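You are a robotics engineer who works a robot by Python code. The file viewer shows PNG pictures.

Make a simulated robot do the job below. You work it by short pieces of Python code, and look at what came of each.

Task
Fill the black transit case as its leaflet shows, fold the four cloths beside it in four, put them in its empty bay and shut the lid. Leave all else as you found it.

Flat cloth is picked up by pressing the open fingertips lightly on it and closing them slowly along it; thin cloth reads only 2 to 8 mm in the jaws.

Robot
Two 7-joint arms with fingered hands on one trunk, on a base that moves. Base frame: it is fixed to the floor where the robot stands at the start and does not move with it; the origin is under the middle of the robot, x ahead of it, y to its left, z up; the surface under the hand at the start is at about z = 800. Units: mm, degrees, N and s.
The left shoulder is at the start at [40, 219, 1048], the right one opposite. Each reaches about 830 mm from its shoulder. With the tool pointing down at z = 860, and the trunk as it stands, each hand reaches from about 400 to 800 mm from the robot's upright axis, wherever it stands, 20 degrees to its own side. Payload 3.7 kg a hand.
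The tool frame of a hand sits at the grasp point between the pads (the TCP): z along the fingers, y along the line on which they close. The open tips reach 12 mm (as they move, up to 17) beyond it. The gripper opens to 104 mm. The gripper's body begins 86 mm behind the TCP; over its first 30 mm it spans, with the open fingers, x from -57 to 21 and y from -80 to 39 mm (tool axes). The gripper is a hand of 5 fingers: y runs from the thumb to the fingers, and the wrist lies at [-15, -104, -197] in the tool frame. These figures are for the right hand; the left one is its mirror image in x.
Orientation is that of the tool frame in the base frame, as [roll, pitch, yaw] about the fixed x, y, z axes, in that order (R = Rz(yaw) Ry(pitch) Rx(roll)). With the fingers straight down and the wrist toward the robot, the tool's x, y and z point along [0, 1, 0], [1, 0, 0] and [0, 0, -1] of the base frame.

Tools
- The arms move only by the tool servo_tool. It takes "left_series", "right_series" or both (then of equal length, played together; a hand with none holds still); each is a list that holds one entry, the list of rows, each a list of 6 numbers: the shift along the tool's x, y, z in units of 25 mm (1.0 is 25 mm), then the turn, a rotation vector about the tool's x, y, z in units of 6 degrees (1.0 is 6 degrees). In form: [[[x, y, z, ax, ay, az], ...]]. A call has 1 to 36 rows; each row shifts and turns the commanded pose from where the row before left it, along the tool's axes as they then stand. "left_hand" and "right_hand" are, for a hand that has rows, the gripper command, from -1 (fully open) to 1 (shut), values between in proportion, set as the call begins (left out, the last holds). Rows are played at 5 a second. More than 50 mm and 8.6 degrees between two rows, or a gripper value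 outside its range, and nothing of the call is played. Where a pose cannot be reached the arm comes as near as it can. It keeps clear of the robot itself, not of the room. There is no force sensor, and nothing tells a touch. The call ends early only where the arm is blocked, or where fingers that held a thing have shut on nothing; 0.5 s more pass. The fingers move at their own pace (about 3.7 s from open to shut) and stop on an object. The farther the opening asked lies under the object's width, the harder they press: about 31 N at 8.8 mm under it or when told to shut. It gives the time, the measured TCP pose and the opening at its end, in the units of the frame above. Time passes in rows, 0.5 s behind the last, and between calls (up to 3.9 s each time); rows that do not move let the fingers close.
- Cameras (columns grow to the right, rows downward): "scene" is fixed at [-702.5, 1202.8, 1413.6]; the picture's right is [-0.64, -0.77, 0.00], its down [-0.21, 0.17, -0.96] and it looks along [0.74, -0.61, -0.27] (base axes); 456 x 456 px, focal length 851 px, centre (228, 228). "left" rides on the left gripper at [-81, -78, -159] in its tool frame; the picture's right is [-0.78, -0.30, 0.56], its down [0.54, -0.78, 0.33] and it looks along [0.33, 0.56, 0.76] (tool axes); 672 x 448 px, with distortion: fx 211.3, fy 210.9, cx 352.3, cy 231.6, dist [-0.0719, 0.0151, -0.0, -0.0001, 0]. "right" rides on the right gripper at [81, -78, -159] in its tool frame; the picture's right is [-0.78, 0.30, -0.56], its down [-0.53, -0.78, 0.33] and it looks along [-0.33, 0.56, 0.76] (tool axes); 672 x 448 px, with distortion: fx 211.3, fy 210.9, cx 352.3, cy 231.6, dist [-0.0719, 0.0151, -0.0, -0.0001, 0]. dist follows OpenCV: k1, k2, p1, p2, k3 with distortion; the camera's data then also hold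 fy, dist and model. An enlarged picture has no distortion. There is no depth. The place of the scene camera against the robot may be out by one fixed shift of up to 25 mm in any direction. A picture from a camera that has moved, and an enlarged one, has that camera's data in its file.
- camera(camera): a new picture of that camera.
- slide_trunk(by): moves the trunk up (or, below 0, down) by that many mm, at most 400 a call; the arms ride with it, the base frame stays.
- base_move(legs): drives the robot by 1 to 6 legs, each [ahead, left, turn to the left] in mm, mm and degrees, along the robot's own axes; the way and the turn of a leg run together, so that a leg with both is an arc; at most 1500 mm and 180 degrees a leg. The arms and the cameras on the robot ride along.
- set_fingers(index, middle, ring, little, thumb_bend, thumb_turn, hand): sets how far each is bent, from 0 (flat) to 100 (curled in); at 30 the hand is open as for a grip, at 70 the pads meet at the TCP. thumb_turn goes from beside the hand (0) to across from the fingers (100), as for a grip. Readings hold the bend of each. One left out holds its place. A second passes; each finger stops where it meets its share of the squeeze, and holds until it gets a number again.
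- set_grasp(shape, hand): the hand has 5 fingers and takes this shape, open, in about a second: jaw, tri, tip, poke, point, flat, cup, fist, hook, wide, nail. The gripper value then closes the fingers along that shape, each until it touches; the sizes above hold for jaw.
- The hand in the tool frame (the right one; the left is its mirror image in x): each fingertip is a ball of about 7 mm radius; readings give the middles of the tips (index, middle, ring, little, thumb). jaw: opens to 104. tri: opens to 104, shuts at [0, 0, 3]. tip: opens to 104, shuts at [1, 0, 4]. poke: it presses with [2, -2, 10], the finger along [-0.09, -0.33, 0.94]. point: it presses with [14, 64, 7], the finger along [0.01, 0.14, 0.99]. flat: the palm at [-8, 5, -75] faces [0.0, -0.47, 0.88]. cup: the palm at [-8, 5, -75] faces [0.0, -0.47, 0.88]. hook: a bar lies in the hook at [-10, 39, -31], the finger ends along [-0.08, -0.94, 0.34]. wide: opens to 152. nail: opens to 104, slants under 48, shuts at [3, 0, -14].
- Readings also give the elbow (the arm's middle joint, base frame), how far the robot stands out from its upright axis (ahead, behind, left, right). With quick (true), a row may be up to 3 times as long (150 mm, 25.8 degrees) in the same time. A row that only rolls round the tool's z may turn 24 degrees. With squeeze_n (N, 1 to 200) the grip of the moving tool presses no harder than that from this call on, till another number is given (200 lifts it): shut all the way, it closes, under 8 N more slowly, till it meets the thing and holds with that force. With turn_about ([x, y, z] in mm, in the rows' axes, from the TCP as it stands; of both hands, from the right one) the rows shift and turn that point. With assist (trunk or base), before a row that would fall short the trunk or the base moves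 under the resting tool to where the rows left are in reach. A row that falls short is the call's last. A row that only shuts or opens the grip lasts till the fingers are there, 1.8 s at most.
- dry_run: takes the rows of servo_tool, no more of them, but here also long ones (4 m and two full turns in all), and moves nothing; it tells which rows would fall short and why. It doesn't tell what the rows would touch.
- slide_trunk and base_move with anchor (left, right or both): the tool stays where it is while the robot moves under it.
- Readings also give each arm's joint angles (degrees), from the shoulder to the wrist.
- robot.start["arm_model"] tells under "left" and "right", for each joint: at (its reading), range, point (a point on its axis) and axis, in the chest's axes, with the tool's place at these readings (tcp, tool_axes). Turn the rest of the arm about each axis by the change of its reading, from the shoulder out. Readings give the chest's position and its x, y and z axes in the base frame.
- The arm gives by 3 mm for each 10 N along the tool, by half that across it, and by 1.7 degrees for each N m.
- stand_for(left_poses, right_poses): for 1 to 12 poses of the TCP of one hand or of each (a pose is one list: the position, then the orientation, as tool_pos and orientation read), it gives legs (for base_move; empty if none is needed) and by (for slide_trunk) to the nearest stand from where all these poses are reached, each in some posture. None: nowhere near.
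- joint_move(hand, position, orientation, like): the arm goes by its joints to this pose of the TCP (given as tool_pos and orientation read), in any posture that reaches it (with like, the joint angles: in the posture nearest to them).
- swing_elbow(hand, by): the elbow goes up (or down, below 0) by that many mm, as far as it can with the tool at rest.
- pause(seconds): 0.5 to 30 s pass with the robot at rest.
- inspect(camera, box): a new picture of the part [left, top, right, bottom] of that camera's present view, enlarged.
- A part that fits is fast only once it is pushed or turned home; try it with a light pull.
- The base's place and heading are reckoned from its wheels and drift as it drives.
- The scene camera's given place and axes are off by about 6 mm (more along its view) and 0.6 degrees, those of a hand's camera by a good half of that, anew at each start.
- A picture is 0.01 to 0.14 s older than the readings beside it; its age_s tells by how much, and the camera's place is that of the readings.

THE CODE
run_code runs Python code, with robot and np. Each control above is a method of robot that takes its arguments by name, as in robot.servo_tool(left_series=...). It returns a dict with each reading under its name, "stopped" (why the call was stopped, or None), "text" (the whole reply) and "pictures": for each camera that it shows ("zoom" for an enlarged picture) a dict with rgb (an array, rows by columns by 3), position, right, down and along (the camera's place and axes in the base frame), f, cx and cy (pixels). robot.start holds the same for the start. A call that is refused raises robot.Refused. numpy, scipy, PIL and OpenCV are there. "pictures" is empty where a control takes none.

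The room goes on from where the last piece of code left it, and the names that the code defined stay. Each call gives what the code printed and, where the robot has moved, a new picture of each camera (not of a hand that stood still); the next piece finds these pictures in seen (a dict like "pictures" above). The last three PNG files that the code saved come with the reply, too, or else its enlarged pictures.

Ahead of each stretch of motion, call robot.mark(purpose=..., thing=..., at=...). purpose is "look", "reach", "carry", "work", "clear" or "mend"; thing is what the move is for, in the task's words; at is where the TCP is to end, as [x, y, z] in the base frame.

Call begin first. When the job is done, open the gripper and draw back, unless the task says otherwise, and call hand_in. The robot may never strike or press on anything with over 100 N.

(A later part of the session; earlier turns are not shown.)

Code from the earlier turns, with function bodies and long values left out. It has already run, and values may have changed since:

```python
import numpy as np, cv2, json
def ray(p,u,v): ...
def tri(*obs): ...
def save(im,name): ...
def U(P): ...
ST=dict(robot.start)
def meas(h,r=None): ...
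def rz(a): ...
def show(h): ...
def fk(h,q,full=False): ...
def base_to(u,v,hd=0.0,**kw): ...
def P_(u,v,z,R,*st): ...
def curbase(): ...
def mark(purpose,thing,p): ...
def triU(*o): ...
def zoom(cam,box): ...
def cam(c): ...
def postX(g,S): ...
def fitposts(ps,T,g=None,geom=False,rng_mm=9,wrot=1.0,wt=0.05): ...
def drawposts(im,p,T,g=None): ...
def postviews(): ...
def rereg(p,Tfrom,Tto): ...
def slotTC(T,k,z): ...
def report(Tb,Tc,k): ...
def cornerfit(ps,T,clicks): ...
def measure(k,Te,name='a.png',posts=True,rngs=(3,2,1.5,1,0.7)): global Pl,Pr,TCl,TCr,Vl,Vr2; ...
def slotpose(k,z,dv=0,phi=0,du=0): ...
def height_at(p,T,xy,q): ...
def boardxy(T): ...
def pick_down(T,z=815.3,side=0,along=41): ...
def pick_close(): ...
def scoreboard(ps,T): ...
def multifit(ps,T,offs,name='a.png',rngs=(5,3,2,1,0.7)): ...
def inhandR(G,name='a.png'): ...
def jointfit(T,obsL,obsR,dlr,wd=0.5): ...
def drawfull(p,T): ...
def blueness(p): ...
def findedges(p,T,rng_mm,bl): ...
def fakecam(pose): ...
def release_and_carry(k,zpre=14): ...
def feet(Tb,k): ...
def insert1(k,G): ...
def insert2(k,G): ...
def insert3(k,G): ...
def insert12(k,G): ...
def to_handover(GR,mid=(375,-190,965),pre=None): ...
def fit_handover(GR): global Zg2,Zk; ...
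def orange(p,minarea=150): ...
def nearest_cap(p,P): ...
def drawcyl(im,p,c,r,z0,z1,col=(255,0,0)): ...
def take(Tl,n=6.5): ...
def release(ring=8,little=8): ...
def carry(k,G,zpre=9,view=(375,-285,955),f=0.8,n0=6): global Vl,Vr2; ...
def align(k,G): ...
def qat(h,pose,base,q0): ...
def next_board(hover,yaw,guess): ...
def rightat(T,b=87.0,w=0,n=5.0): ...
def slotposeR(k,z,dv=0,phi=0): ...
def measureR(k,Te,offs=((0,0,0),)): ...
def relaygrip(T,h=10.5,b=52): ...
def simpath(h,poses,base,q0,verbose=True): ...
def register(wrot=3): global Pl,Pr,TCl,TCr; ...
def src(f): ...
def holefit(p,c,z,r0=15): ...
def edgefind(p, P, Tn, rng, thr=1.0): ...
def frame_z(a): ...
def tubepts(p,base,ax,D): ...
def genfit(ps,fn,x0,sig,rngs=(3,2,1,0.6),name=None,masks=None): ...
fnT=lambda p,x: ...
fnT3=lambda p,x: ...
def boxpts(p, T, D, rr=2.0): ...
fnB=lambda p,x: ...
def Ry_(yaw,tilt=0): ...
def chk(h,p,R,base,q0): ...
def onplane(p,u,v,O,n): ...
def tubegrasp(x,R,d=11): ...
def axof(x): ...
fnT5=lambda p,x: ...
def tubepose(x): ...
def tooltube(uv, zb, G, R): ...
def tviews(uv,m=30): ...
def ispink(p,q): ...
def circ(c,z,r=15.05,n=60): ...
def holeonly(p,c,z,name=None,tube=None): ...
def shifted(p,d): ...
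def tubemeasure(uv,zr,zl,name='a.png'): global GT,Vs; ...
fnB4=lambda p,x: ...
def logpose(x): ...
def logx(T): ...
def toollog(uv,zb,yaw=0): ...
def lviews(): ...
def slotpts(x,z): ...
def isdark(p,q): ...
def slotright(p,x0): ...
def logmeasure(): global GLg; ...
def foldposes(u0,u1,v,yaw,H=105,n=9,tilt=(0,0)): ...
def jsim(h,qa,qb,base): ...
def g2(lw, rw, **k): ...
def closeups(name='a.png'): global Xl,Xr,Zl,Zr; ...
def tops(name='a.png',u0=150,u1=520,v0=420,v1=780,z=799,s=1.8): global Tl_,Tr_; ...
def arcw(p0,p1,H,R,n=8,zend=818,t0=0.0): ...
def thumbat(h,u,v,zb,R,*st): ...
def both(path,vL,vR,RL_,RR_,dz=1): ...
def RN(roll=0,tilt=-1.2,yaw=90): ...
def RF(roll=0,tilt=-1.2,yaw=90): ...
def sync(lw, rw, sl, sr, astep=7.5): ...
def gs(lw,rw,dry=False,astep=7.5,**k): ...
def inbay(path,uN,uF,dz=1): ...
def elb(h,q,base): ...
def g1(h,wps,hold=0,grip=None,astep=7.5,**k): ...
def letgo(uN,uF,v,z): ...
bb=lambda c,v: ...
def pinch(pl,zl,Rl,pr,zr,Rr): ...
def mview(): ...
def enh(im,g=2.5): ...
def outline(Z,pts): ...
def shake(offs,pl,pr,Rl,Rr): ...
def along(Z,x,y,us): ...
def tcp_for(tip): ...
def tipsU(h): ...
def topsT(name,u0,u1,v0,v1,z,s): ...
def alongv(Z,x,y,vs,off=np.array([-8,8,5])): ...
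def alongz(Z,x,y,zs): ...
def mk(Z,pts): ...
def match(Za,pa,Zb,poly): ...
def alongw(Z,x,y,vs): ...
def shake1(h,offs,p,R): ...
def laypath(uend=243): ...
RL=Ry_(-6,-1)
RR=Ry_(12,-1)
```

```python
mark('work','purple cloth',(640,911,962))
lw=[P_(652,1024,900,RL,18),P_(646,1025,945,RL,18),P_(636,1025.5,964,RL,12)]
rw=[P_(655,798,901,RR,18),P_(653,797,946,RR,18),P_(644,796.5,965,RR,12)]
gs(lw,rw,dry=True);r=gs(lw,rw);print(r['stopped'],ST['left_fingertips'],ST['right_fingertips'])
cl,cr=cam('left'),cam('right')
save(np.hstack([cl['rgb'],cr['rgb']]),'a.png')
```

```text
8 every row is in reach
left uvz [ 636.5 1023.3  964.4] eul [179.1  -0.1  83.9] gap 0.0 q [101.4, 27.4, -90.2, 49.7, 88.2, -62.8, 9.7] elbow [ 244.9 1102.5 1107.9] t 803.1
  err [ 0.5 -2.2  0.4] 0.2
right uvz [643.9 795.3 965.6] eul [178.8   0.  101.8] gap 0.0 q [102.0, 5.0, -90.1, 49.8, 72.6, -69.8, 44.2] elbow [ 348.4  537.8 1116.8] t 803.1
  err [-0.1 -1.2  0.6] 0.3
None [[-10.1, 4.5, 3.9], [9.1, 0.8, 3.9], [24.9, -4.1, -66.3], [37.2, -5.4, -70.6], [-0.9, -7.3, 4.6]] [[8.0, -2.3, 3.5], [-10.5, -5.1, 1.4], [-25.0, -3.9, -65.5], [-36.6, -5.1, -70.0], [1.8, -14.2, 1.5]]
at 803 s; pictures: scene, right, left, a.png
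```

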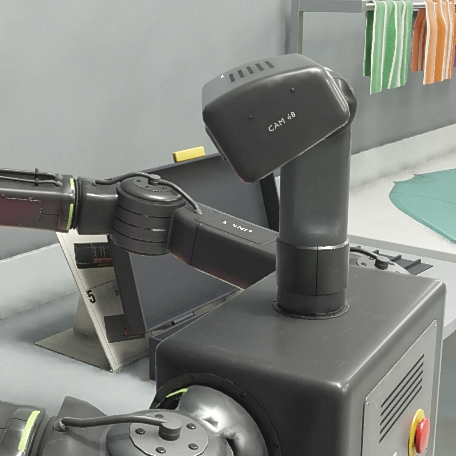

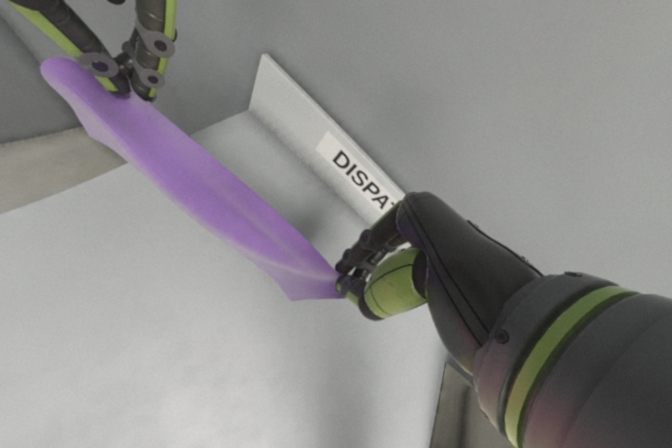

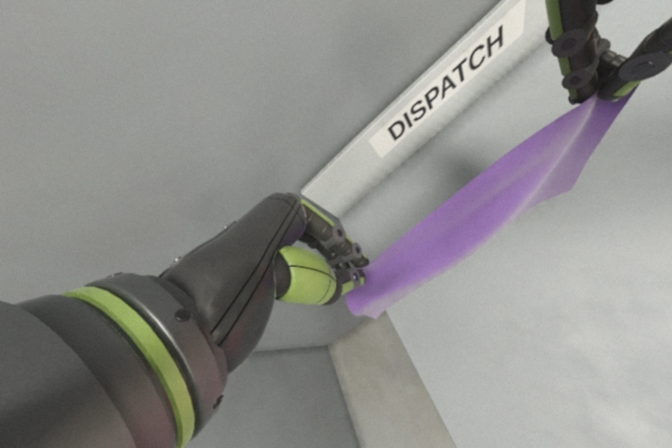

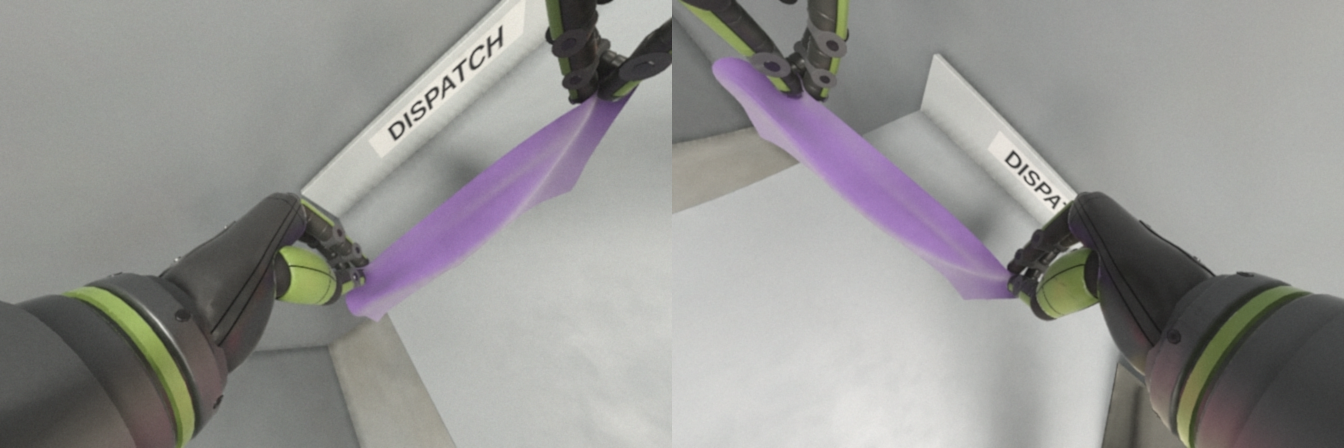

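```python
A=zoom('right',[20,30,220,200]);B=zoom('left',[500,50,660,220]);C=zoom('left',[300,225,420,335]);D=zoom('right',[270,215,390,320])
f=lambda z:cv2.resize(enh(z['rgb'],1.8),(600,500))
save(np.vstack([np.hstack([f(A),f(B)]),np.hstack([f(C),f(D)])]),'a.png')
print(triU((cl,378,319),(cr,88,135)),triU((cl,571,190),(cr,291,299)))
```

```text
(array([ 613.8, 1065.1,  867.1]), [0.7, 0.7]) (array([627.4, 795.5, 825.7]), [2.8, 2.8])
at 805 s; pictures: a.png
```

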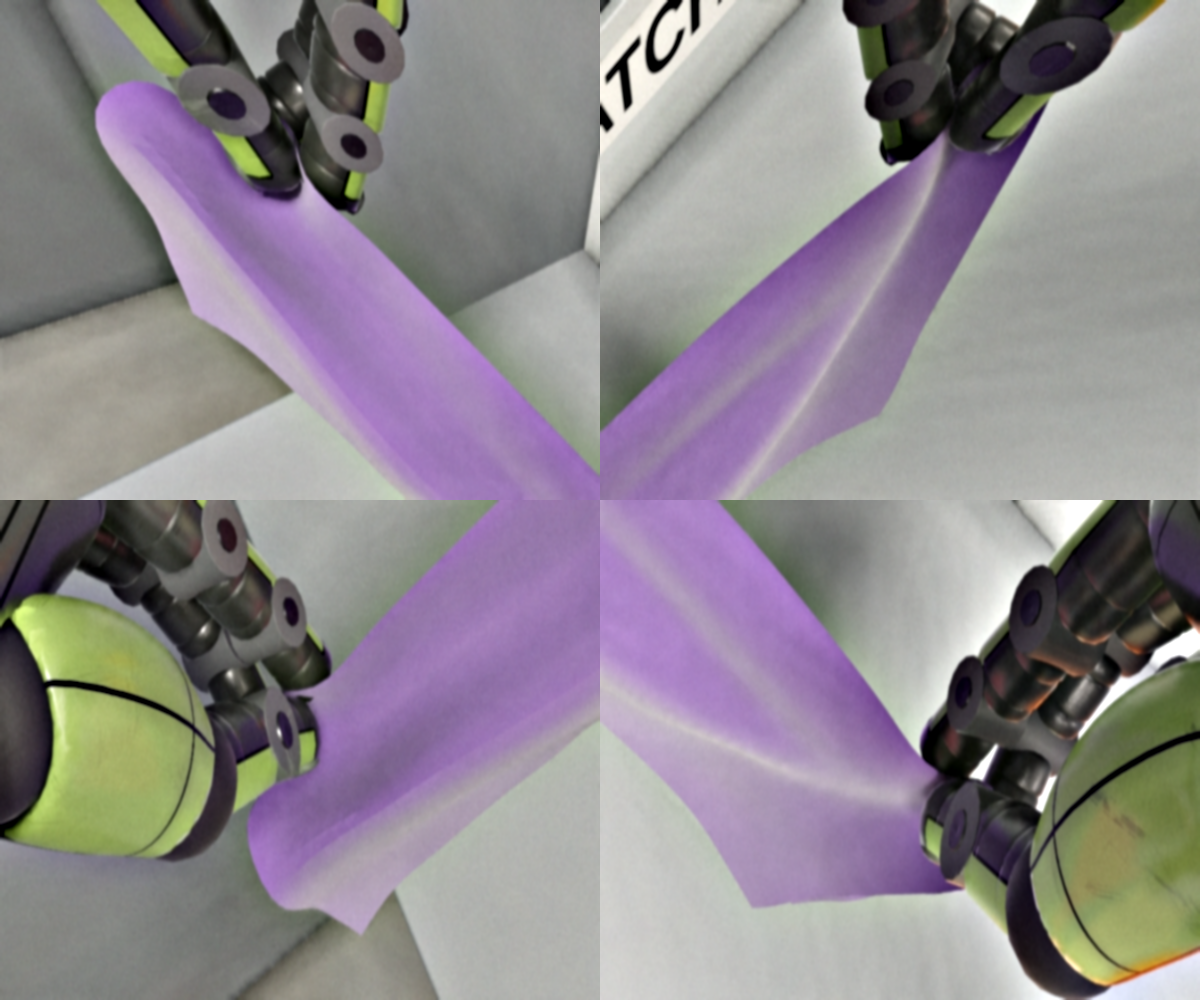

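```python
def dens(pts,n=200):
    pts=np.array(pts,float);s=np.r_[0,np.cumsum(np.linalg.norm(np.diff(pts,axis=0),axis=1))];t=np.linspace(0,s[-1],n)
    return np.c_[np.interp(t,s,pts[:,0]),np.interp(t,s,pts[:,1])]
def sc(Z,pts): 
    h,w=Z['rgb'].shape[:2];return [(x*w/600,y*h/500) for x,y in pts]
ea=dens(sc(A,[(178,96),(160,86),(135,81),(110,92),(97,118),(108,155),(130,180),(152,210),(172,262),(195,317)]),300)
ec=sc(C,[(278,288),(258,305),(250,335),(256,372),(272,398),(290,408),(325,410),(345,422),(361,433)])
for p in ec:
    res=[tri((C,*p),(A,*q)) for q in ea];e=np.array([r[1][0] for r in res])
    idx=[i for i in range(len(e)) if e[i]==e[max(0,i-15):i+15].min() and e[i]<2.5]
    print([(i,U(res[i][0]).round(0).tolist(),round(e[i],1)) for i in idx])
print(U(cl['position']),U(cr['position']))
```

```text
[(0, [616.0, 1026.0, 971.0], np.float64(1.0))]
[(0, [622.0, 1038.0, 960.0], np.float64(1.2)), (1, [622.0, 1038.0, 960.0], np.float64(1.2))]
[(16, [622.0, 1047.0, 954.0], np.float64(0.0)), (17, [622.0, 1047.0, 954.0], np.float64(0.0))]
[(60, [614.0, 1049.0, 953.0], np.float64(0.0))]
[(87, [609.0, 1049.0, 950.0], np.float64(0.0))]
[(106, [605.0, 1045.0, 949.0], np.float64(0.0)), (107, [605.0, 1046.0, 948.0], np.float64(0.0))]
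[(134, [600.0, 1036.0, 951.0], np.float64(0.7)), (135, [600.0, 1036.0, 950.0], np.float64(0.7)), (150, [602.0, 1039.0, 944.0], np.float64(0.6)), (151, [602.0, 1039.0, 944.0], np.float64(0.6)), (152, [602.0, 1039.0, 943.0], np.float64(0.6)), (194, [608.0, 1050.0, 922.0], np.float64(0.0)), (195, [608.0, 1050.0, 921.0], np.float64(0.0)), (196, [608.0, 1051.0, 921.0], np.float64(0.0)), (197, [608.0, 1051.0, 920.0], np.float64(0.0)), (198, [609.0, 1051.0, 920.0], np.float64(0.0))]
[(238, [609.0, 1056.0, 900.0], np.float64(0.0)), (239, [609.0, 1056.0, 900.0], np.float64(0.0))]
[(274, [610.0, 1063.0, 878.0], np.float64(0.0))]
[ 547.6  949.6 1120.9] [ 547.2  859.7 1121. ]
at 805 s; pictures: none, as the robot has not moved
```

```python
mark('carry','purple cloth',(350,645,955))
base_to(-190,640,0);CMD={};show('left');show('right');print(ST['left_fingertips'],ST['right_fingertips'])
pl,Rl0=meas('left');pr,Rr0=meas('right');print(np.linalg.norm(pl-pr))
b=curbase()
for t in (0,20,35,45):
    print(t,chk('left',(345,760,955),Ry_(-6,t),b,ST['left_joint angles']), (Ry_(-6,t)[:,2]).round(2))
print(chk('right',(345,531,955),Ry_(12,10),b,ST['right_joint angles']))
```

```text
None [-345.6, 570.9, 14.1] [-197.2  637.6    0. ] [740.0, 400.0, 410.0, 290.0] [-342.8, 574.4, 1050.6]
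left uvz [504.4 857.  966.2] eul [179.1  -0.2  76.2] gap 0.0 q [101.5, 27.5, -90.2, 50.0, 88.2, -62.9, 9.8] elbow [ 127.9  988.4 1109. ] t 806.9
right uvz [481.8 630.5 966.5] eul [178.7   0.1  94.2] gap 0.0 q [102.0, 5.0, -90.1, 49.9, 72.6, -69.8, 44.3] elbow [ 155.6  413.8 1117. ] t 806.9
[[-10.1, 4.5, 3.9], [9.1, 0.8, 3.9], [24.9, -4.1, -66.3], [37.2, -5.4, -70.6], [-0.9, -7.3, 4.6]] [[8.0, -2.3, 3.5], [-10.5, -5.1, 1.4], [-25.0, -3.9, -65.5], [-36.6, -5.1, -70.0], [1.8, -14.2, 1.5]]
227.68967916881965
0 (np.float64(42.0), array([108.,  38., -96., 102.,  74., -73.,  61.])) [ 0.  0. -1.]
20 (np.float64(30.0), array([108.,  29., -95.,  80.,  93., -84.,  45.])) [-0.3  0.  -0.9]
35 (np.float64(19.0), array([107.,  19., -98.,  60., 104., -95.,  34.])) [-0.6  0.1 -0.8]
45 (np.float64(10.0), array([ 105.,   11., -100.,   41.,  109., -104.,   25.])) [-0.7  0.1 -0.7]
(np.float64(34.0), array([104.,  33., -89.,  91.,  83., -80.,  47.]))
at 807 s; pictures: scene, right, left
```

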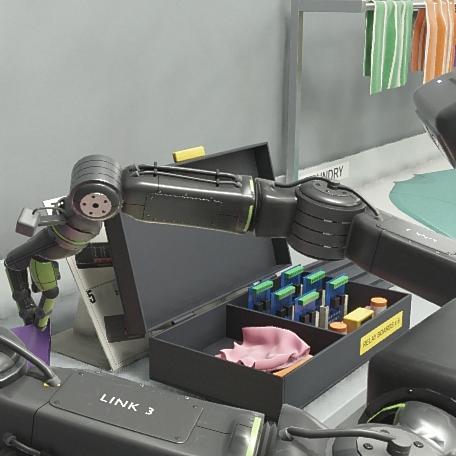

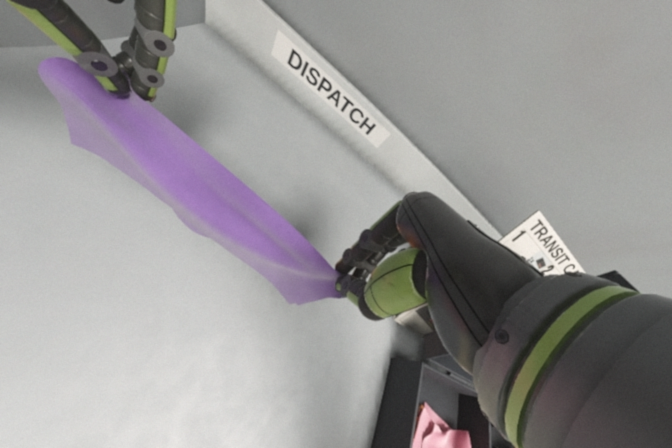

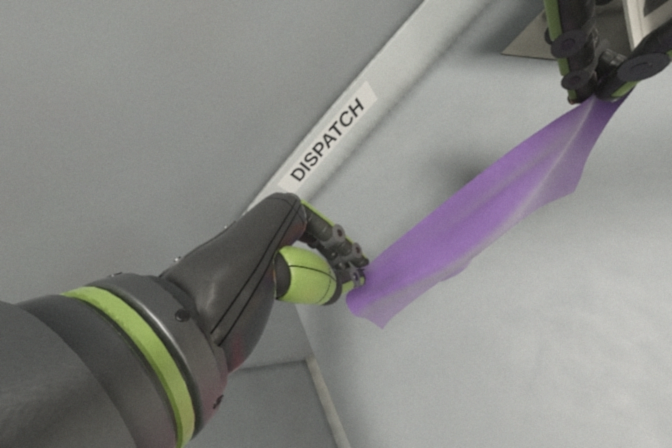

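```python
RLt=Ry_(-6,-36);RRt=Ry_(12,-12)
print(chk('left',(330,760,962),RLt,b,ST['left_joint angles']),chk('right',(340,531,962),RRt,b,ST['right_joint angles']))
lw=[P_(460,832,966,Ry_(-11,-9),22),P_(375,786,965,Ry_(-7,-28),28),P_(330,760,962,RLt,18)]
rw=[P_(447,604.5,966.5,Ry_(7,-4),22),P_(377,557.6,966,Ry_(11,-10),28),P_(339,531.5,964,RRt,18)]
for a,c in zip(lw,rw): print(np.linalg.norm(a[0]-c[0]).round(1))
gs(lw,rw,dry=True)
```

```text
(np.float64(14.0), array([ 97.,  49., -95., 130.,  20., -75.,  89.])) (np.float64(31.0), array([104.,  43., -91., 113.,  59., -69.,  65.]))
227.9
228.4
228.7
10 every row is in reach
at 809 s; pictures: scene
```

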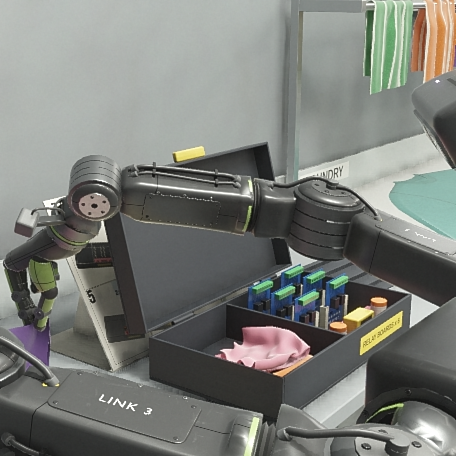

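```python
r=gs(lw,rw);print(r['stopped'],ST['left_fingertips'],ST['right_fingertips'])
cl,cr,S=cam('left'),cam('right'),cam('scene')
Z=zoom('scene',[0,290,190,456]);save(Z['rgb'],'b.png')
save(np.hstack([cl['rgb'],cr['rgb']]),'a.png')
```

```text
left uvz [330.1 758.2 962.2] eul [143.8   0.2  83.6] gap 0.0 q [97.3, 47.9, -96.0, 130.2, 19.7, -74.9, 89.5] elbow [  68.5 1081.6 1077.8] t 811.6
  err [ 0.1 -1.8  0.2] 0.5
right uvz [339.1 531.3 963.5] eul [167.9   0.  101.8] gap 0.0 q [103.9, 43.2, -90.5, 112.9, 59.3, -69.8, 65.0] elbow [  83.6  219.4 1109.9] t 811.6
  err [ 0.1 -0.2 -0.5] 0.2
None [[-10.1, 4.5, 3.9], [9.1, 0.8, 3.9], [24.9, -4.1, -66.3], [37.2, -5.4, -70.6], [-0.9, -7.3, 4.6]] [[8.0, -2.3, 3.5], [-10.5, -5.1, 1.4], [-25.0, -3.9, -65.5], [-36.6, -5.1, -70.0], [1.8, -14.2, 1.5]]
at 812 s; pictures: scene, right, left, b.png, a.png
```

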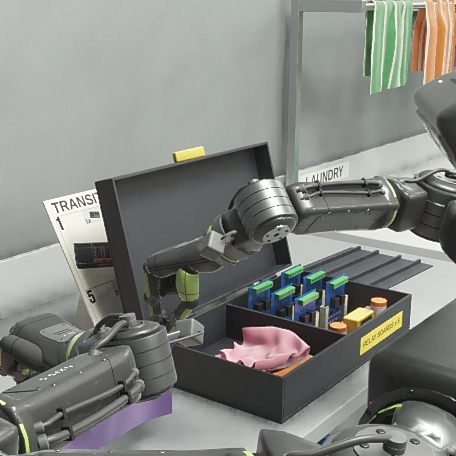

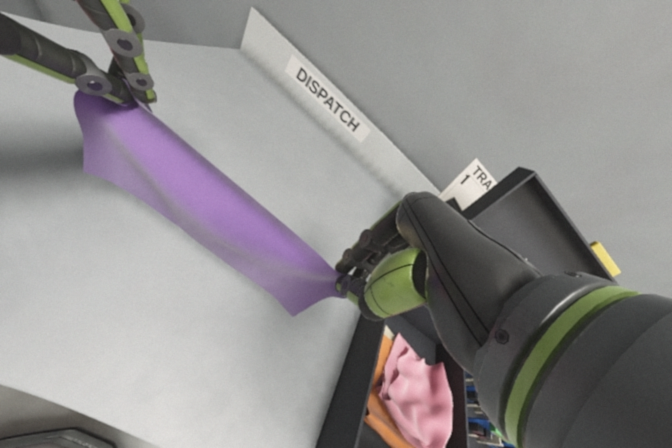

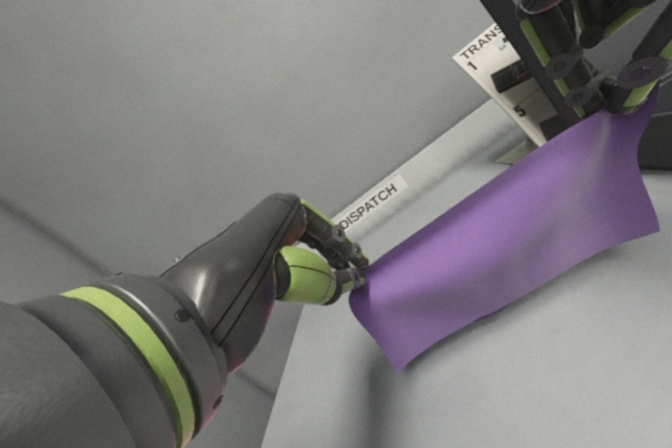

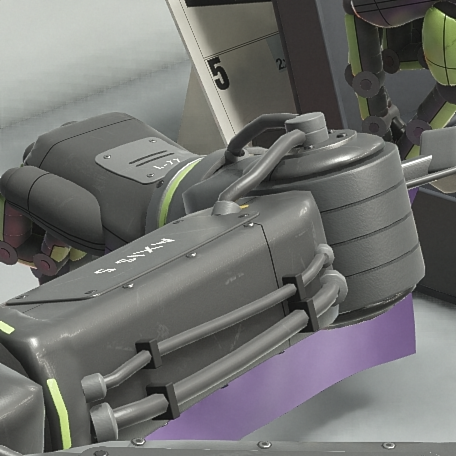

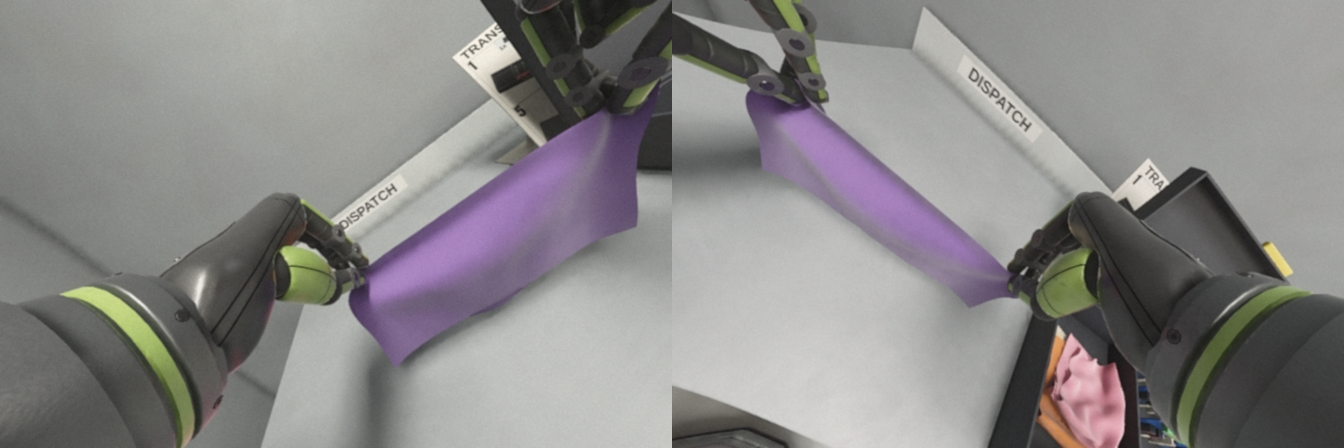

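```python
cl,cr=cam('left'),cam('right')
A=zoom('left',[340,260,560,400]);B=zoom('left',[540,90,672,270]);C=zoom('right',[60,80,200,220]);D=zoom('right',[240,230,350,330])
f=lambda z:cv2.resize(enh(z['rgb'],1.8),(600,500))
save(np.vstack([np.hstack([f(A),f(B)]),np.hstack([f(C),f(D)])]),'a.png')
save(np.hstack([cl['rgb'],cr['rgb']]),'b.png')
```

```text
at 814 s; pictures: a.png, b.png
```

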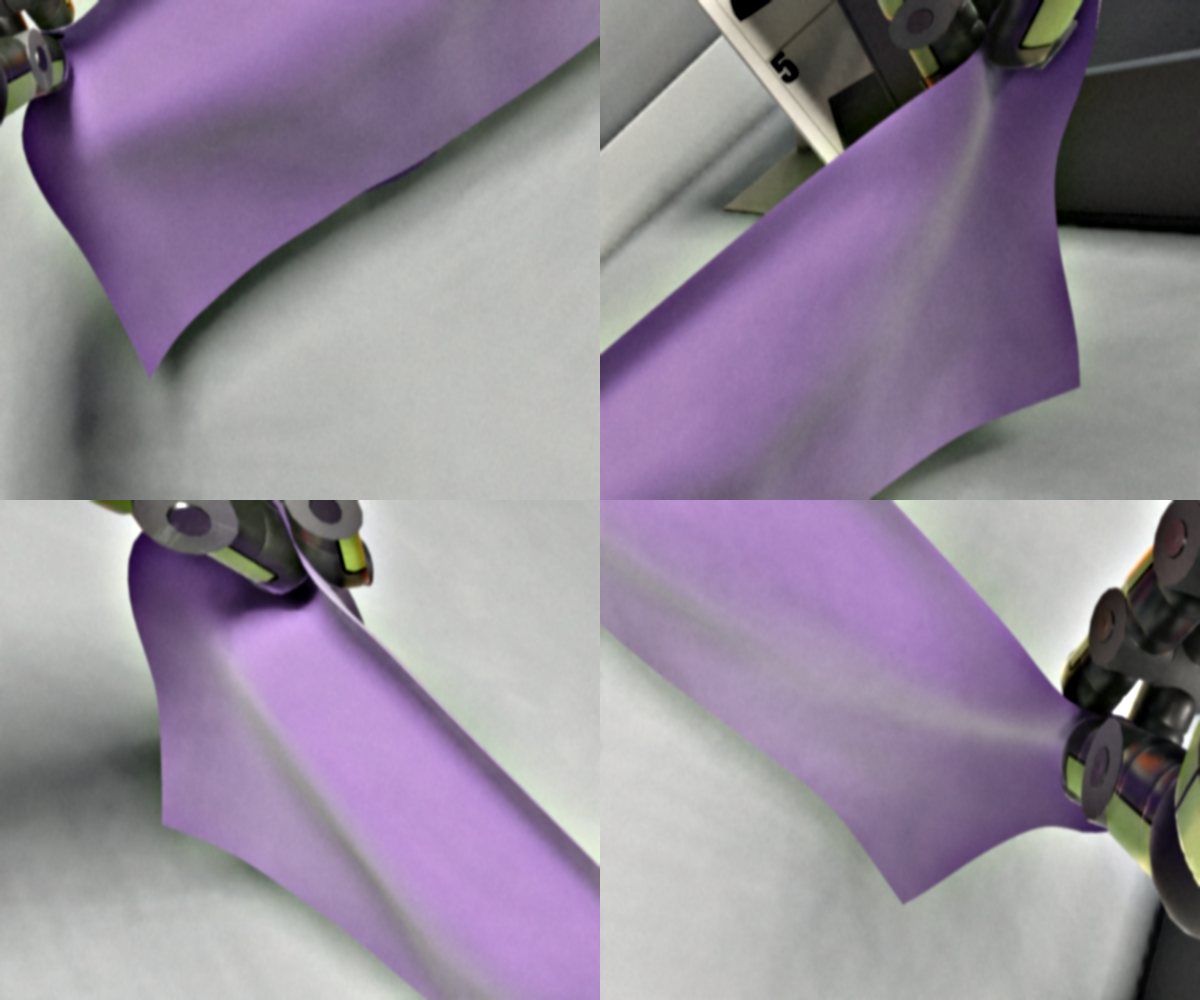

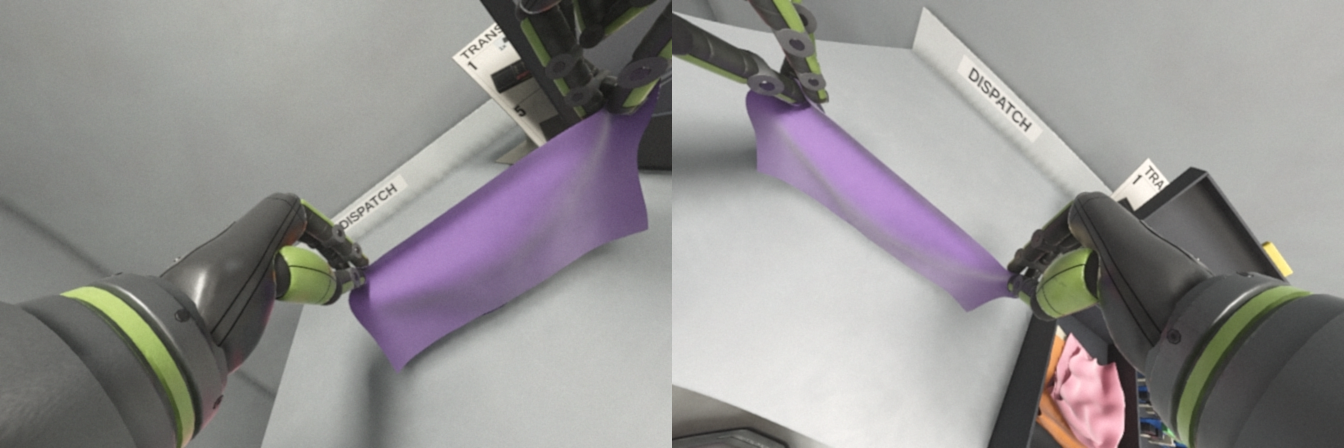

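```python
print(triU((cl,399,371),(cr,85,168)),triU((cl,647,231),(cr,294,311)))
for px in [(450,335),(500,306),(550,276),(600,249)]:
    o,d=ray(cl,*px);o=U(o);d=U(d);print([(o+d*(uu-o[0])/d[0]).round(0) for uu in (320,332)])
```

```text
(array([307.5, 787.7, 849.7]), [0.7, 0.7]) (array([337.3, 521.5, 822.3]), [3.7, 3.7])
[array([320., 725., 845.]), array([332., 727., 830.])]
[array([320., 669., 848.]), array([332., 667., 832.])]
[array([320., 618., 849.]), array([332., 612., 834.])]
[array([320., 572., 848.]), array([332., 562., 832.])]
at 814 s; pictures: none, as the robot has not moved
```

```python
mark('work','purple cloth',(487,645,823))
path=[(339,948,12),(358,930,16),(394,912,20),(427,888,20),(459,856,18),(483,824,14)]
tl=[-36,-35,-30,-22,-11,-2];tr=[-12,-12,-10,-7,-4,-1];dl=[-6,-10,-10,-7,-3,-1]
lw=[P_(u,760,z+d,Ry_(-6,t),s) for (u,z,s),t,d in zip(path,tl,dl)]
rw=[P_(u+8,531.5,z+1,Ry_(12,t),s) for (u,z,s),t in zip(path,tr)]
gs(lw,rw,dry=True);r=gs(lw,rw);print(r['stopped'],ST['left_fingertips'],ST['right_fingertips'])
topsT('a.png',290,560,480,810,802,2.0)
```

```text
16 every row is in reach
left uvz [482.9 758.7 822.7] eul [178.1   0.1  84. ] gap 0.0 q [92.1, 23.0, -100.4, 66.1, 67.6, -52.4, 47.8] elbow [ 142.9  966.  1057. ] t 817.2
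  err [-0.1 -1.3 -0.3] 0.1
right uvz [492.  531.1 824.1] eul [179.3  -0.1 101.9] gap 0.0 q [89.5, 21.3, -95.0, 60.3, 71.5, -52.4, 35.1] elbow [ 148.   324.9 1046. ] t 817.2
  err [ 1.  -0.4 -0.9] 0.3
None [[-10.1, 4.5, 3.9], [9.1, 0.8, 3.9], [24.9, -4.1, -66.3], [37.2, -5.4, -70.6], [-0.9, -6.1, 2.9]] [[8.0, -2.3, 3.5], [-10.5, -5.1, 1.4], [-25.0, -3.9, -65.5], [-36.6, -5.1, -70.0], [1.8, -14.2, 1.5]]
at 817 s; pictures: scene, right, left, a.png
```

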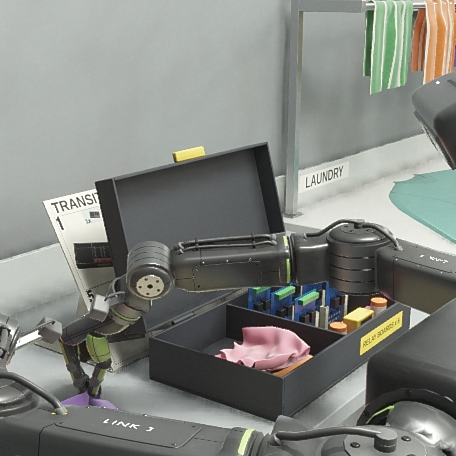

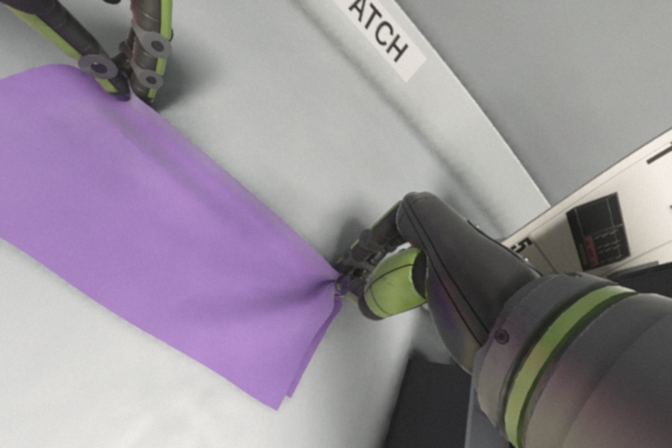

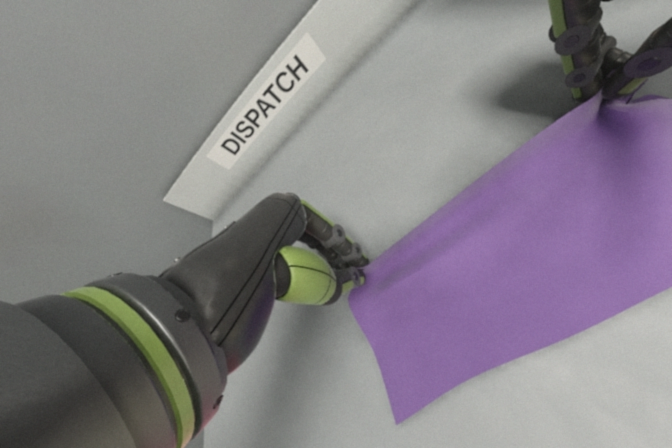

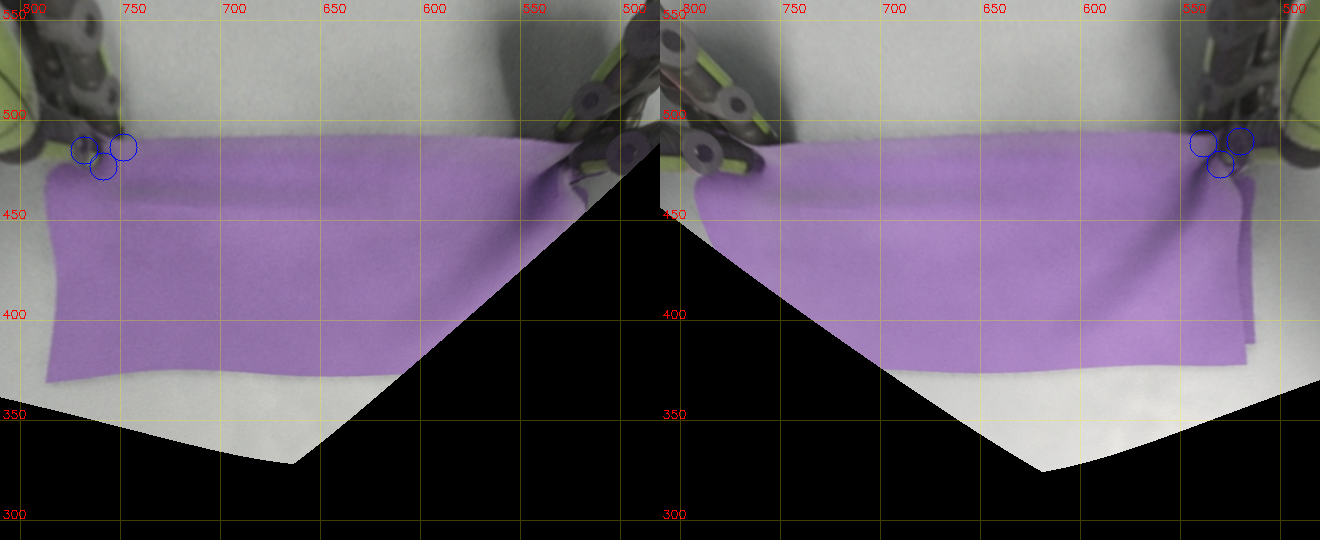

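```python
mark('clear','purple cloth',(480,645,900))
RL2=Ry_(-6,-2);RR2=Ry_(12,-1)
lw=[P_(483,760,821,RL2)]+[P_(483+2.5*i,760,820,RL2) for i in range(1,6)]+[P_(498,760,832,RL2,6),P_(490,760,870,Ry_(-12,-2),20),P_(455,765,905,Ry_(-24,-2),28)]
rw=[P_(491,531.5,822,RR2)]+[P_(491+2.5*i,531.5,821,RR2) for i in range(1,6)]+[P_(506,531.5,833,RR2,6),P_(500,531.5,871,Ry_(17,-1),20),P_(490,535,906,Ry_(28,-1),28)]
gs(lw,rw,dry=True);r=gs(lw,rw,lg=0.04,rg=0.04);print(r['stopped'])
topsT('a.png',310,560,480,810,802,2.0)
```

```text
13 every row is in reach
left uvz [455.7 765.4 904.6] eul [178.1  -0.1  65.8] gap 49.6 q [97.5, 30.3, -93.3, 72.0, 82.7, -55.5, 21.1] elbow [ 124.4 1002.7 1086. ] t 820.4
  err [ 0.7  0.4 -0.4] 0.2
right uvz [490.9 534.3 905.1] eul [179.2  -0.1 117.9] gap 49.6 q [93.4, 21.4, -85.4, 55.1, 85.0, -58.8, 7.0] elbow [ 146.6  324.  1069.9] t 820.4
  err [ 0.9 -0.7 -0.9] 0.2
None
at 820 s; pictures: scene, right, left, a.png
```

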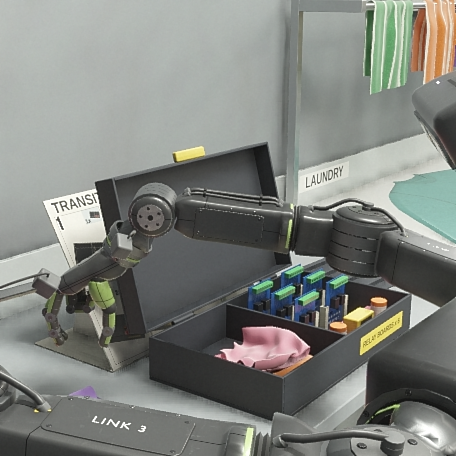

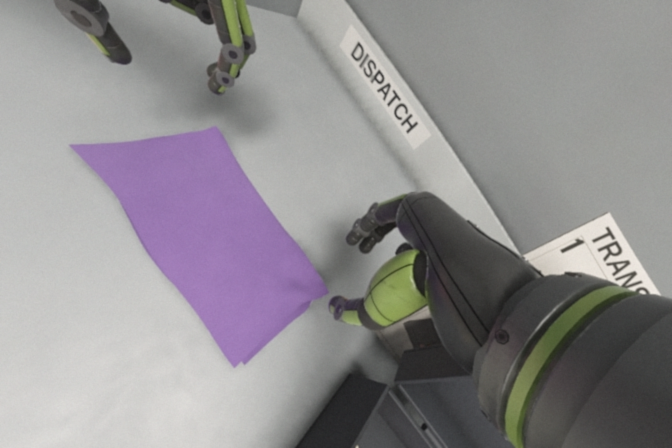

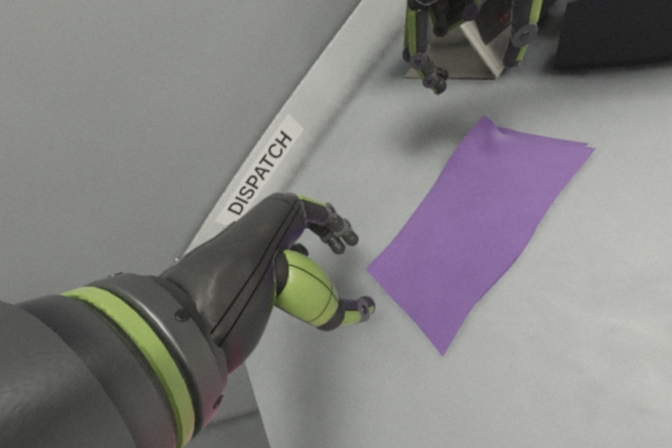

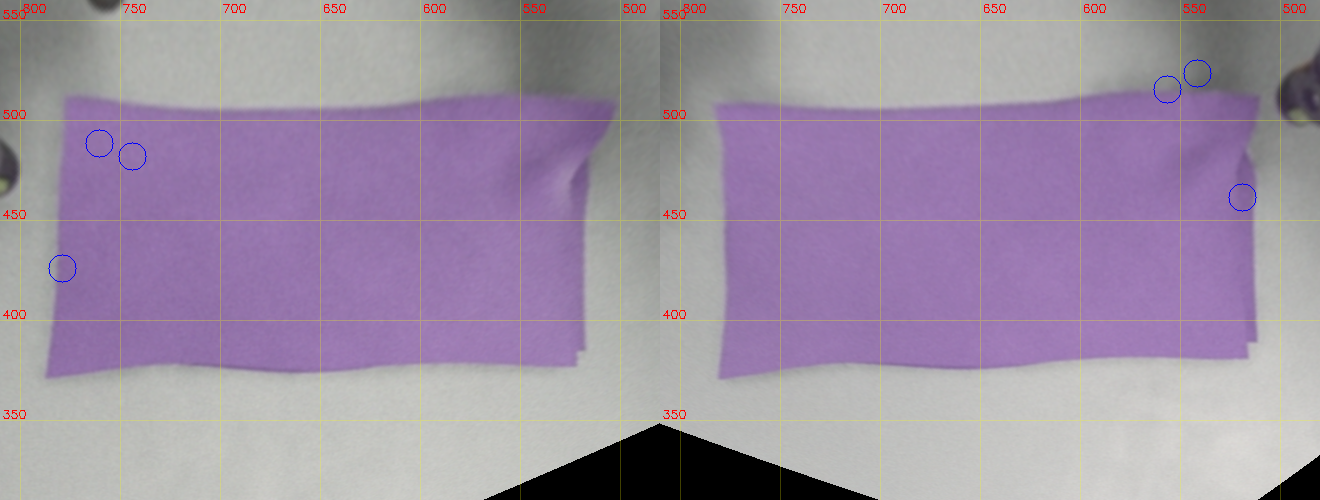

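```python
def joints(h,q,base):
    pp,RR,Pj,Aj=fk(h,np.array(q,float),True)
    return np.array([np.array([base[0],base[1],base[3]])+rz(base[2])@p for p in Pj])
def lidpts():
    h0=np.array([470,0,875.]);d=np.array([np.cos(np.radians(75)),0,np.sin(np.radians(75))]);n=np.array([d[2],0,-d[0]])
    return np.array([h0+d*s+n*t+[0,v,0] for s in np.linspace(0,262,14) for t in (0,45) for v in np.linspace(-48,412,24)])
LP=lidpts()
def segd(a,b,P):
    t=np.clip((P-a)@(b-a)/((b-a)@(b-a)),0,1);return np.linalg.norm(P-(a+t[:,None]*(b-a)),axis=1).min()
def test(h,p,R,base):
    w,q=chk(h,p,R,base,ST[h+'_joint angles']);J=joints(h,q,base);wr=np.array(p)+R@np.array([15 if h=='left' else -15,-104,-197])
    print(h,p,'margin',w,q,'elbow',J[3].round(),'wrist',wr.round(),'lid',round(segd(J[3],wr,LP)),round(segd(wr,np.array(p,float),LP)))
b=(-15,640,0,1046)
print('R far / L near')
for z in (810,985):
    test('right',(488,650,z),RF(15,-0.6),b);test('left',(413,650,z),RN(5,-0.8),b)
print('L far / R near')
for z in (810,985):
    test('left',(488,650,z),RN(-15,-0.8),b);test('right',(413,650,z),RF(-5,-0.6),b)
for b2 in [(-105,480,0,1046),(-90,420,0,1046)]:
    print('bay',b2)
    for v,z in ((490,985),(400,960),(255,860)):
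        test('left',(385,v,z),RN(-15,-0.8),b2);test('right',(310,v,z),RF(-5,-0.6),b2)
print(RN(17)[:,2].round(2),RF(3)[:,2].round(2))
```

```text
R far / L near
right (488, 650, 810) margin 38.0 [ 78.  15. -77.  61. 112. -76. -44.] elbow [330. 355. 986.] wrist [553. 544. 995.] lid 67 132
left (413, 650, 810) margin 38.0 [ 85.  36. -91. 106.  95. -50. -26.] elbow [ 292. 1027. 1024.] wrist [ 411.  757. 1006.] lid 357 253
right (488, 650, 985) margin 26.0 [ 95.  13. -72.  56. 119. -89. -36.] elbow [ 336.  366. 1080.] wrist [ 553.  544. 1170.] lid 93 139
left (413, 650, 985) margin 43.0 [101.  33. -79. 101. 112. -68. -23.] elbow [ 296. 1013. 1104.] wrist [ 411.  757. 1181.] lid 371 252
L far / R near
left (488, 650, 810) margin 40.0 [ 80.  19. -80.  63. 116. -75. -47.] elbow [327. 942. 998.] wrist [553. 757. 995.] lid 345 245
right (413, 650, 810) margin 40.0 [ 81.  31. -86. 104.  91. -54. -22.] elbow [ 304.  272. 1003.] wrist [ 411.  544. 1006.] lid 132 161
left (488, 650, 985) margin 27.0 [ 96.  17. -76.  59. 123. -88. -38.] elbow [ 331.  931. 1084.] wrist [ 553.  757. 1170.] lid 348 238
right (413, 650, 985) margin 45.0 [ 98.  29. -75.  99. 107. -70. -19.] elbow [ 308.  282. 1091.] wrist [ 411.  544. 1181.] lid 168 191
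bay (-105, 480, 0, 1046)
left (385, 490, 985) margin 28.0 [ 96.  19. -76.  64. 124. -87. -35.] elbow [ 239.  782. 1084.] wrist [ 450.  597. 1170.] lid 209 135
right (310, 490, 985) margin 42.0 [ 98.  29. -75. 102. 107. -70. -17.] elbow [ 218.  122. 1091.] wrist [ 308.  384. 1181.] lid 236 199
left (385, 400, 960) margin 29.0 [ 94.   6. -76.  56. 120. -82. -33.] elbow [ 251.  711. 1074.] wrist [ 450.  507. 1145.] lid 130 101
right (310, 400, 960) margin 36.0 [ 94.  45. -74. 108. 111. -71. -27.] elbow [ 172.   48. 1068.] wrist [ 308.  294. 1156.] lid 230 177
left (385, 255, 860) margin -1 [ 90. -21. -90.  25. 127. -72. -45.] elbow [ 224.  564. 1047.] wrist [ 450.  362. 1045.] lid 64 64
right (310, 255, 860) margin 35.0 [ 80.  67. -76. 109. 115. -69. -55.] elbow [  75.  -26. 1026.] wrist [ 308.  149. 1056.] lid 204 160
bay (-90, 420, 0, 1046)
left (385, 490, 985) margin 27.0 [ 96.  29. -76.  72. 126. -88. -36.] elbow [ 234.  774. 1082.] wrist [ 450.  597. 1170.] lid 209 135
right (310, 490, 985) margin 43.0 [ 99.  20. -76.  99. 103. -68. -10.] elbow [ 250.  108. 1098.] wrist [ 308.  384. 1181.] lid 236 199
left (385, 400, 960) margin 33.0 [ 94.  18. -77.  69. 121. -82. -32.] elbow [ 256.  716. 1073.] wrist [ 450.  507. 1145.] lid 130 101
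right (310, 400, 960) margin 35.0 [ 96.  36. -76. 109. 106. -68. -17.] elbow [ 216.   28. 1079.] wrist [ 308.  294. 1156.] lid 230 177
left (385, 255, 860) margin 18.0 [ 85.  -5. -80.  49. 114. -72. -35.] elbow [ 263.  590. 1023.] wrist [ 450.  362. 1045.] lid 64 64
right (310, 255, 860) margin 29.0 [ 82.  62. -78. 115. 109. -64. -43.] elbow [ 115.  -72. 1027.] wrist [ 308.  149. 1056.] lid 204 160
[ 0.3 -0.  -1. ] [-0.1  0.  -1. ]
at 820 s; pictures: none, as the robot has not moved
```

```python
mark('reach','purple cloth',(450,651,815))
base_to(-15,640,0,anchor='both');CMD={};show('left');show('right')
RLf=RN(-3,-0.8);RRn=RF(-3,-0.6)
lw=[P_(478,735,898,RN(-2,-1,50),35),P_(488,680,870,RN(-3,-0.8,78),30),P_(488,651,835,RLf,20)]
rw=[P_(430,555,900,RF(-2,-0.8,52),35),P_(395,620,872,RF(-3,-0.6,80),30),P_(392,651,840,RRn,20)]
gs(lw,rw,dry=True)
```

```text
None [-168.6, 618.7, 13.8] [-13.9 641.1   0. ] [570.0, 400.0, 520.0, 490.0] [-167.0, 620.0, 1051.4]
left uvz [455.3 764.6 904.2] eul [177.9   0.   66.2] gap 49.6 q [103.1, 50.0, -96.0, 120.7, 68.5, -63.5, 53.9] elbow [ 239.3 1091.5 1100. ] t 825.1
right uvz [490.4 533.8 905.7] eul [179.2  -0.3 117.9] gap 49.6 q [97.2, 45.4, -89.4, 110.6, 72.3, -64.0, 42.8] elbow [ 262.1  211.9 1082.1] t 825.1
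11 every row is in reach
at 825 s; pictures: scene
```

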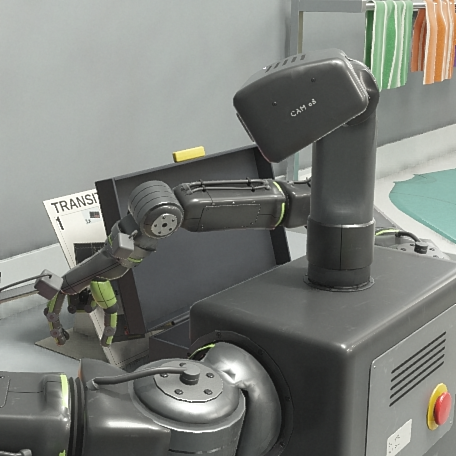

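```python
r=gs(lw,rw);print(r['stopped'])
topsT('a.png',330,550,490,810,802,2.0);print(tipsU('left'),tipsU('right'))
```

```text
left uvz [489.2 652.2 834.9] eul [179.3   3.    0.1] gap 49.6 q [85.3, 25.5, -86.6, 78.7, 112.3, -62.7, -42.6] elbow [ 319.   981.2 1030.8] t 828.6
  err [ 1.2  1.2 -0.1] 0.1
right uvz [391.9 651.  840.1] eul [ 179.3    3.2 -179.8] gap 49.6 q [85.9, 33.4, -88.1, 109.0, 94.5, -53.7, -18.2] elbow [ 302.2  265.9 1035. ] t 828.6
  err [-0.1  0.   0.1] 0.3
None
[array([480. , 619.4, 831.8]), array([497.9, 620.4, 830.6]), array([489. , 685.3, 831.6])] [array([383.8, 682.7, 835.8]), array([400.8, 682.9, 836.5]), array([391.8, 617.6, 836.8])]
at 829 s; pictures: scene, right, left, a.png
```

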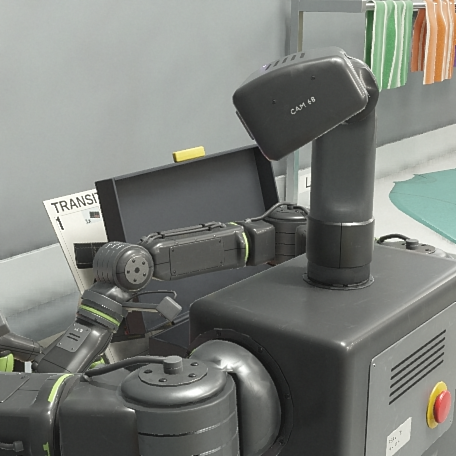

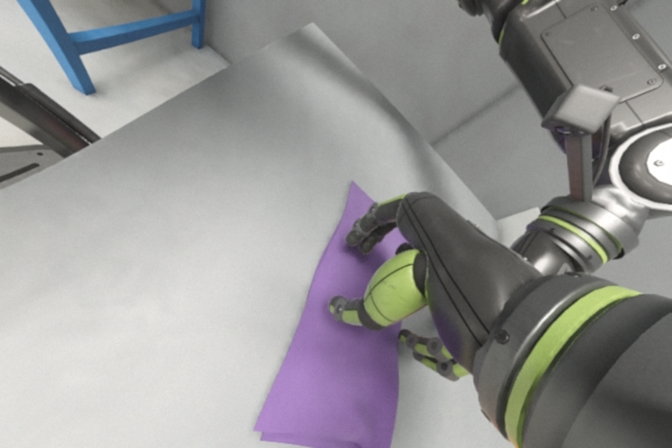

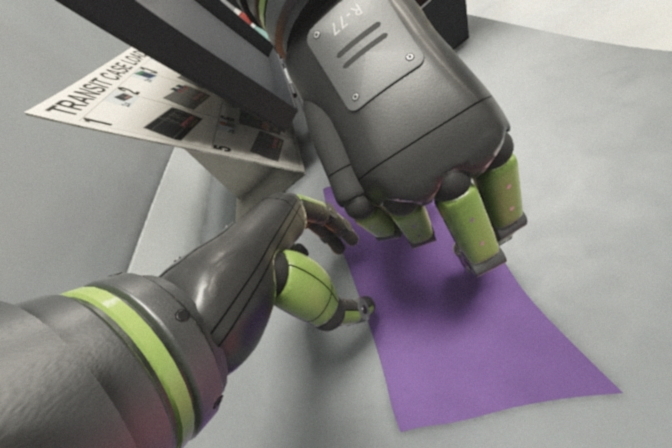

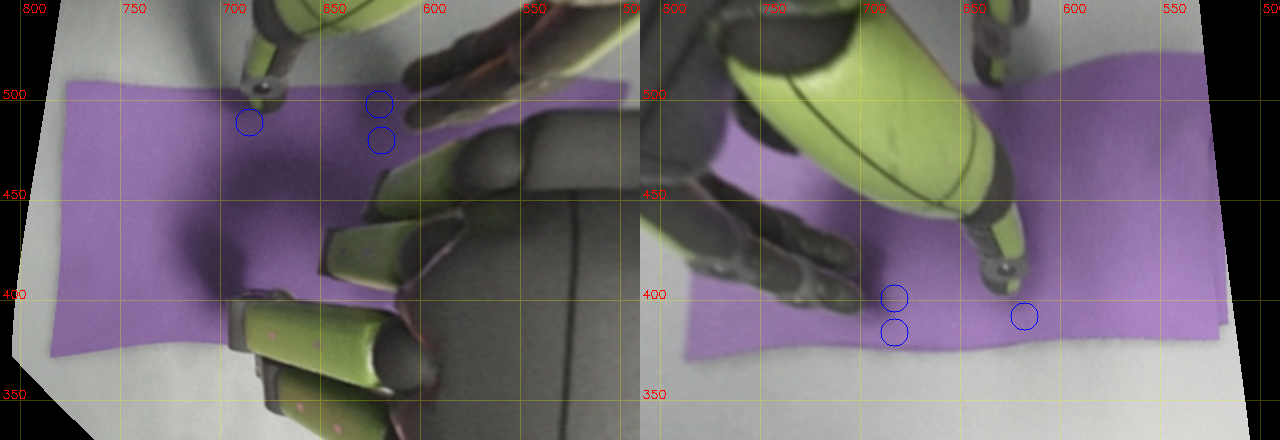

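```python
r=g1('left',[P_(486,650,816,RLf,12),P_(486,650,809.3,RLf,3.5)]);print(ST['left_fingertips'])
A=zoom('left',[290,205,420,350]);save(A['rgb'],'a.png')
```

```text
left uvz [486.2 651.2 810.4] eul [179.3   2.9   0.1] gap 49.6 q [82.7, 25.5, -87.1, 78.9, 110.6, -60.8, -43.3] elbow [ 317.5  980.3 1017. ] t 829.8
  err [0.2 1.2 1.1] 0.2
[[-9.1, 32.8, 4.0], [8.8, 31.8, 4.2], [25.2, -7.6, -55.9], [35.7, -8.5, -62.7], [0.0, -33.1, 2.9]]
at 830 s; pictures: scene, left, a.png
```

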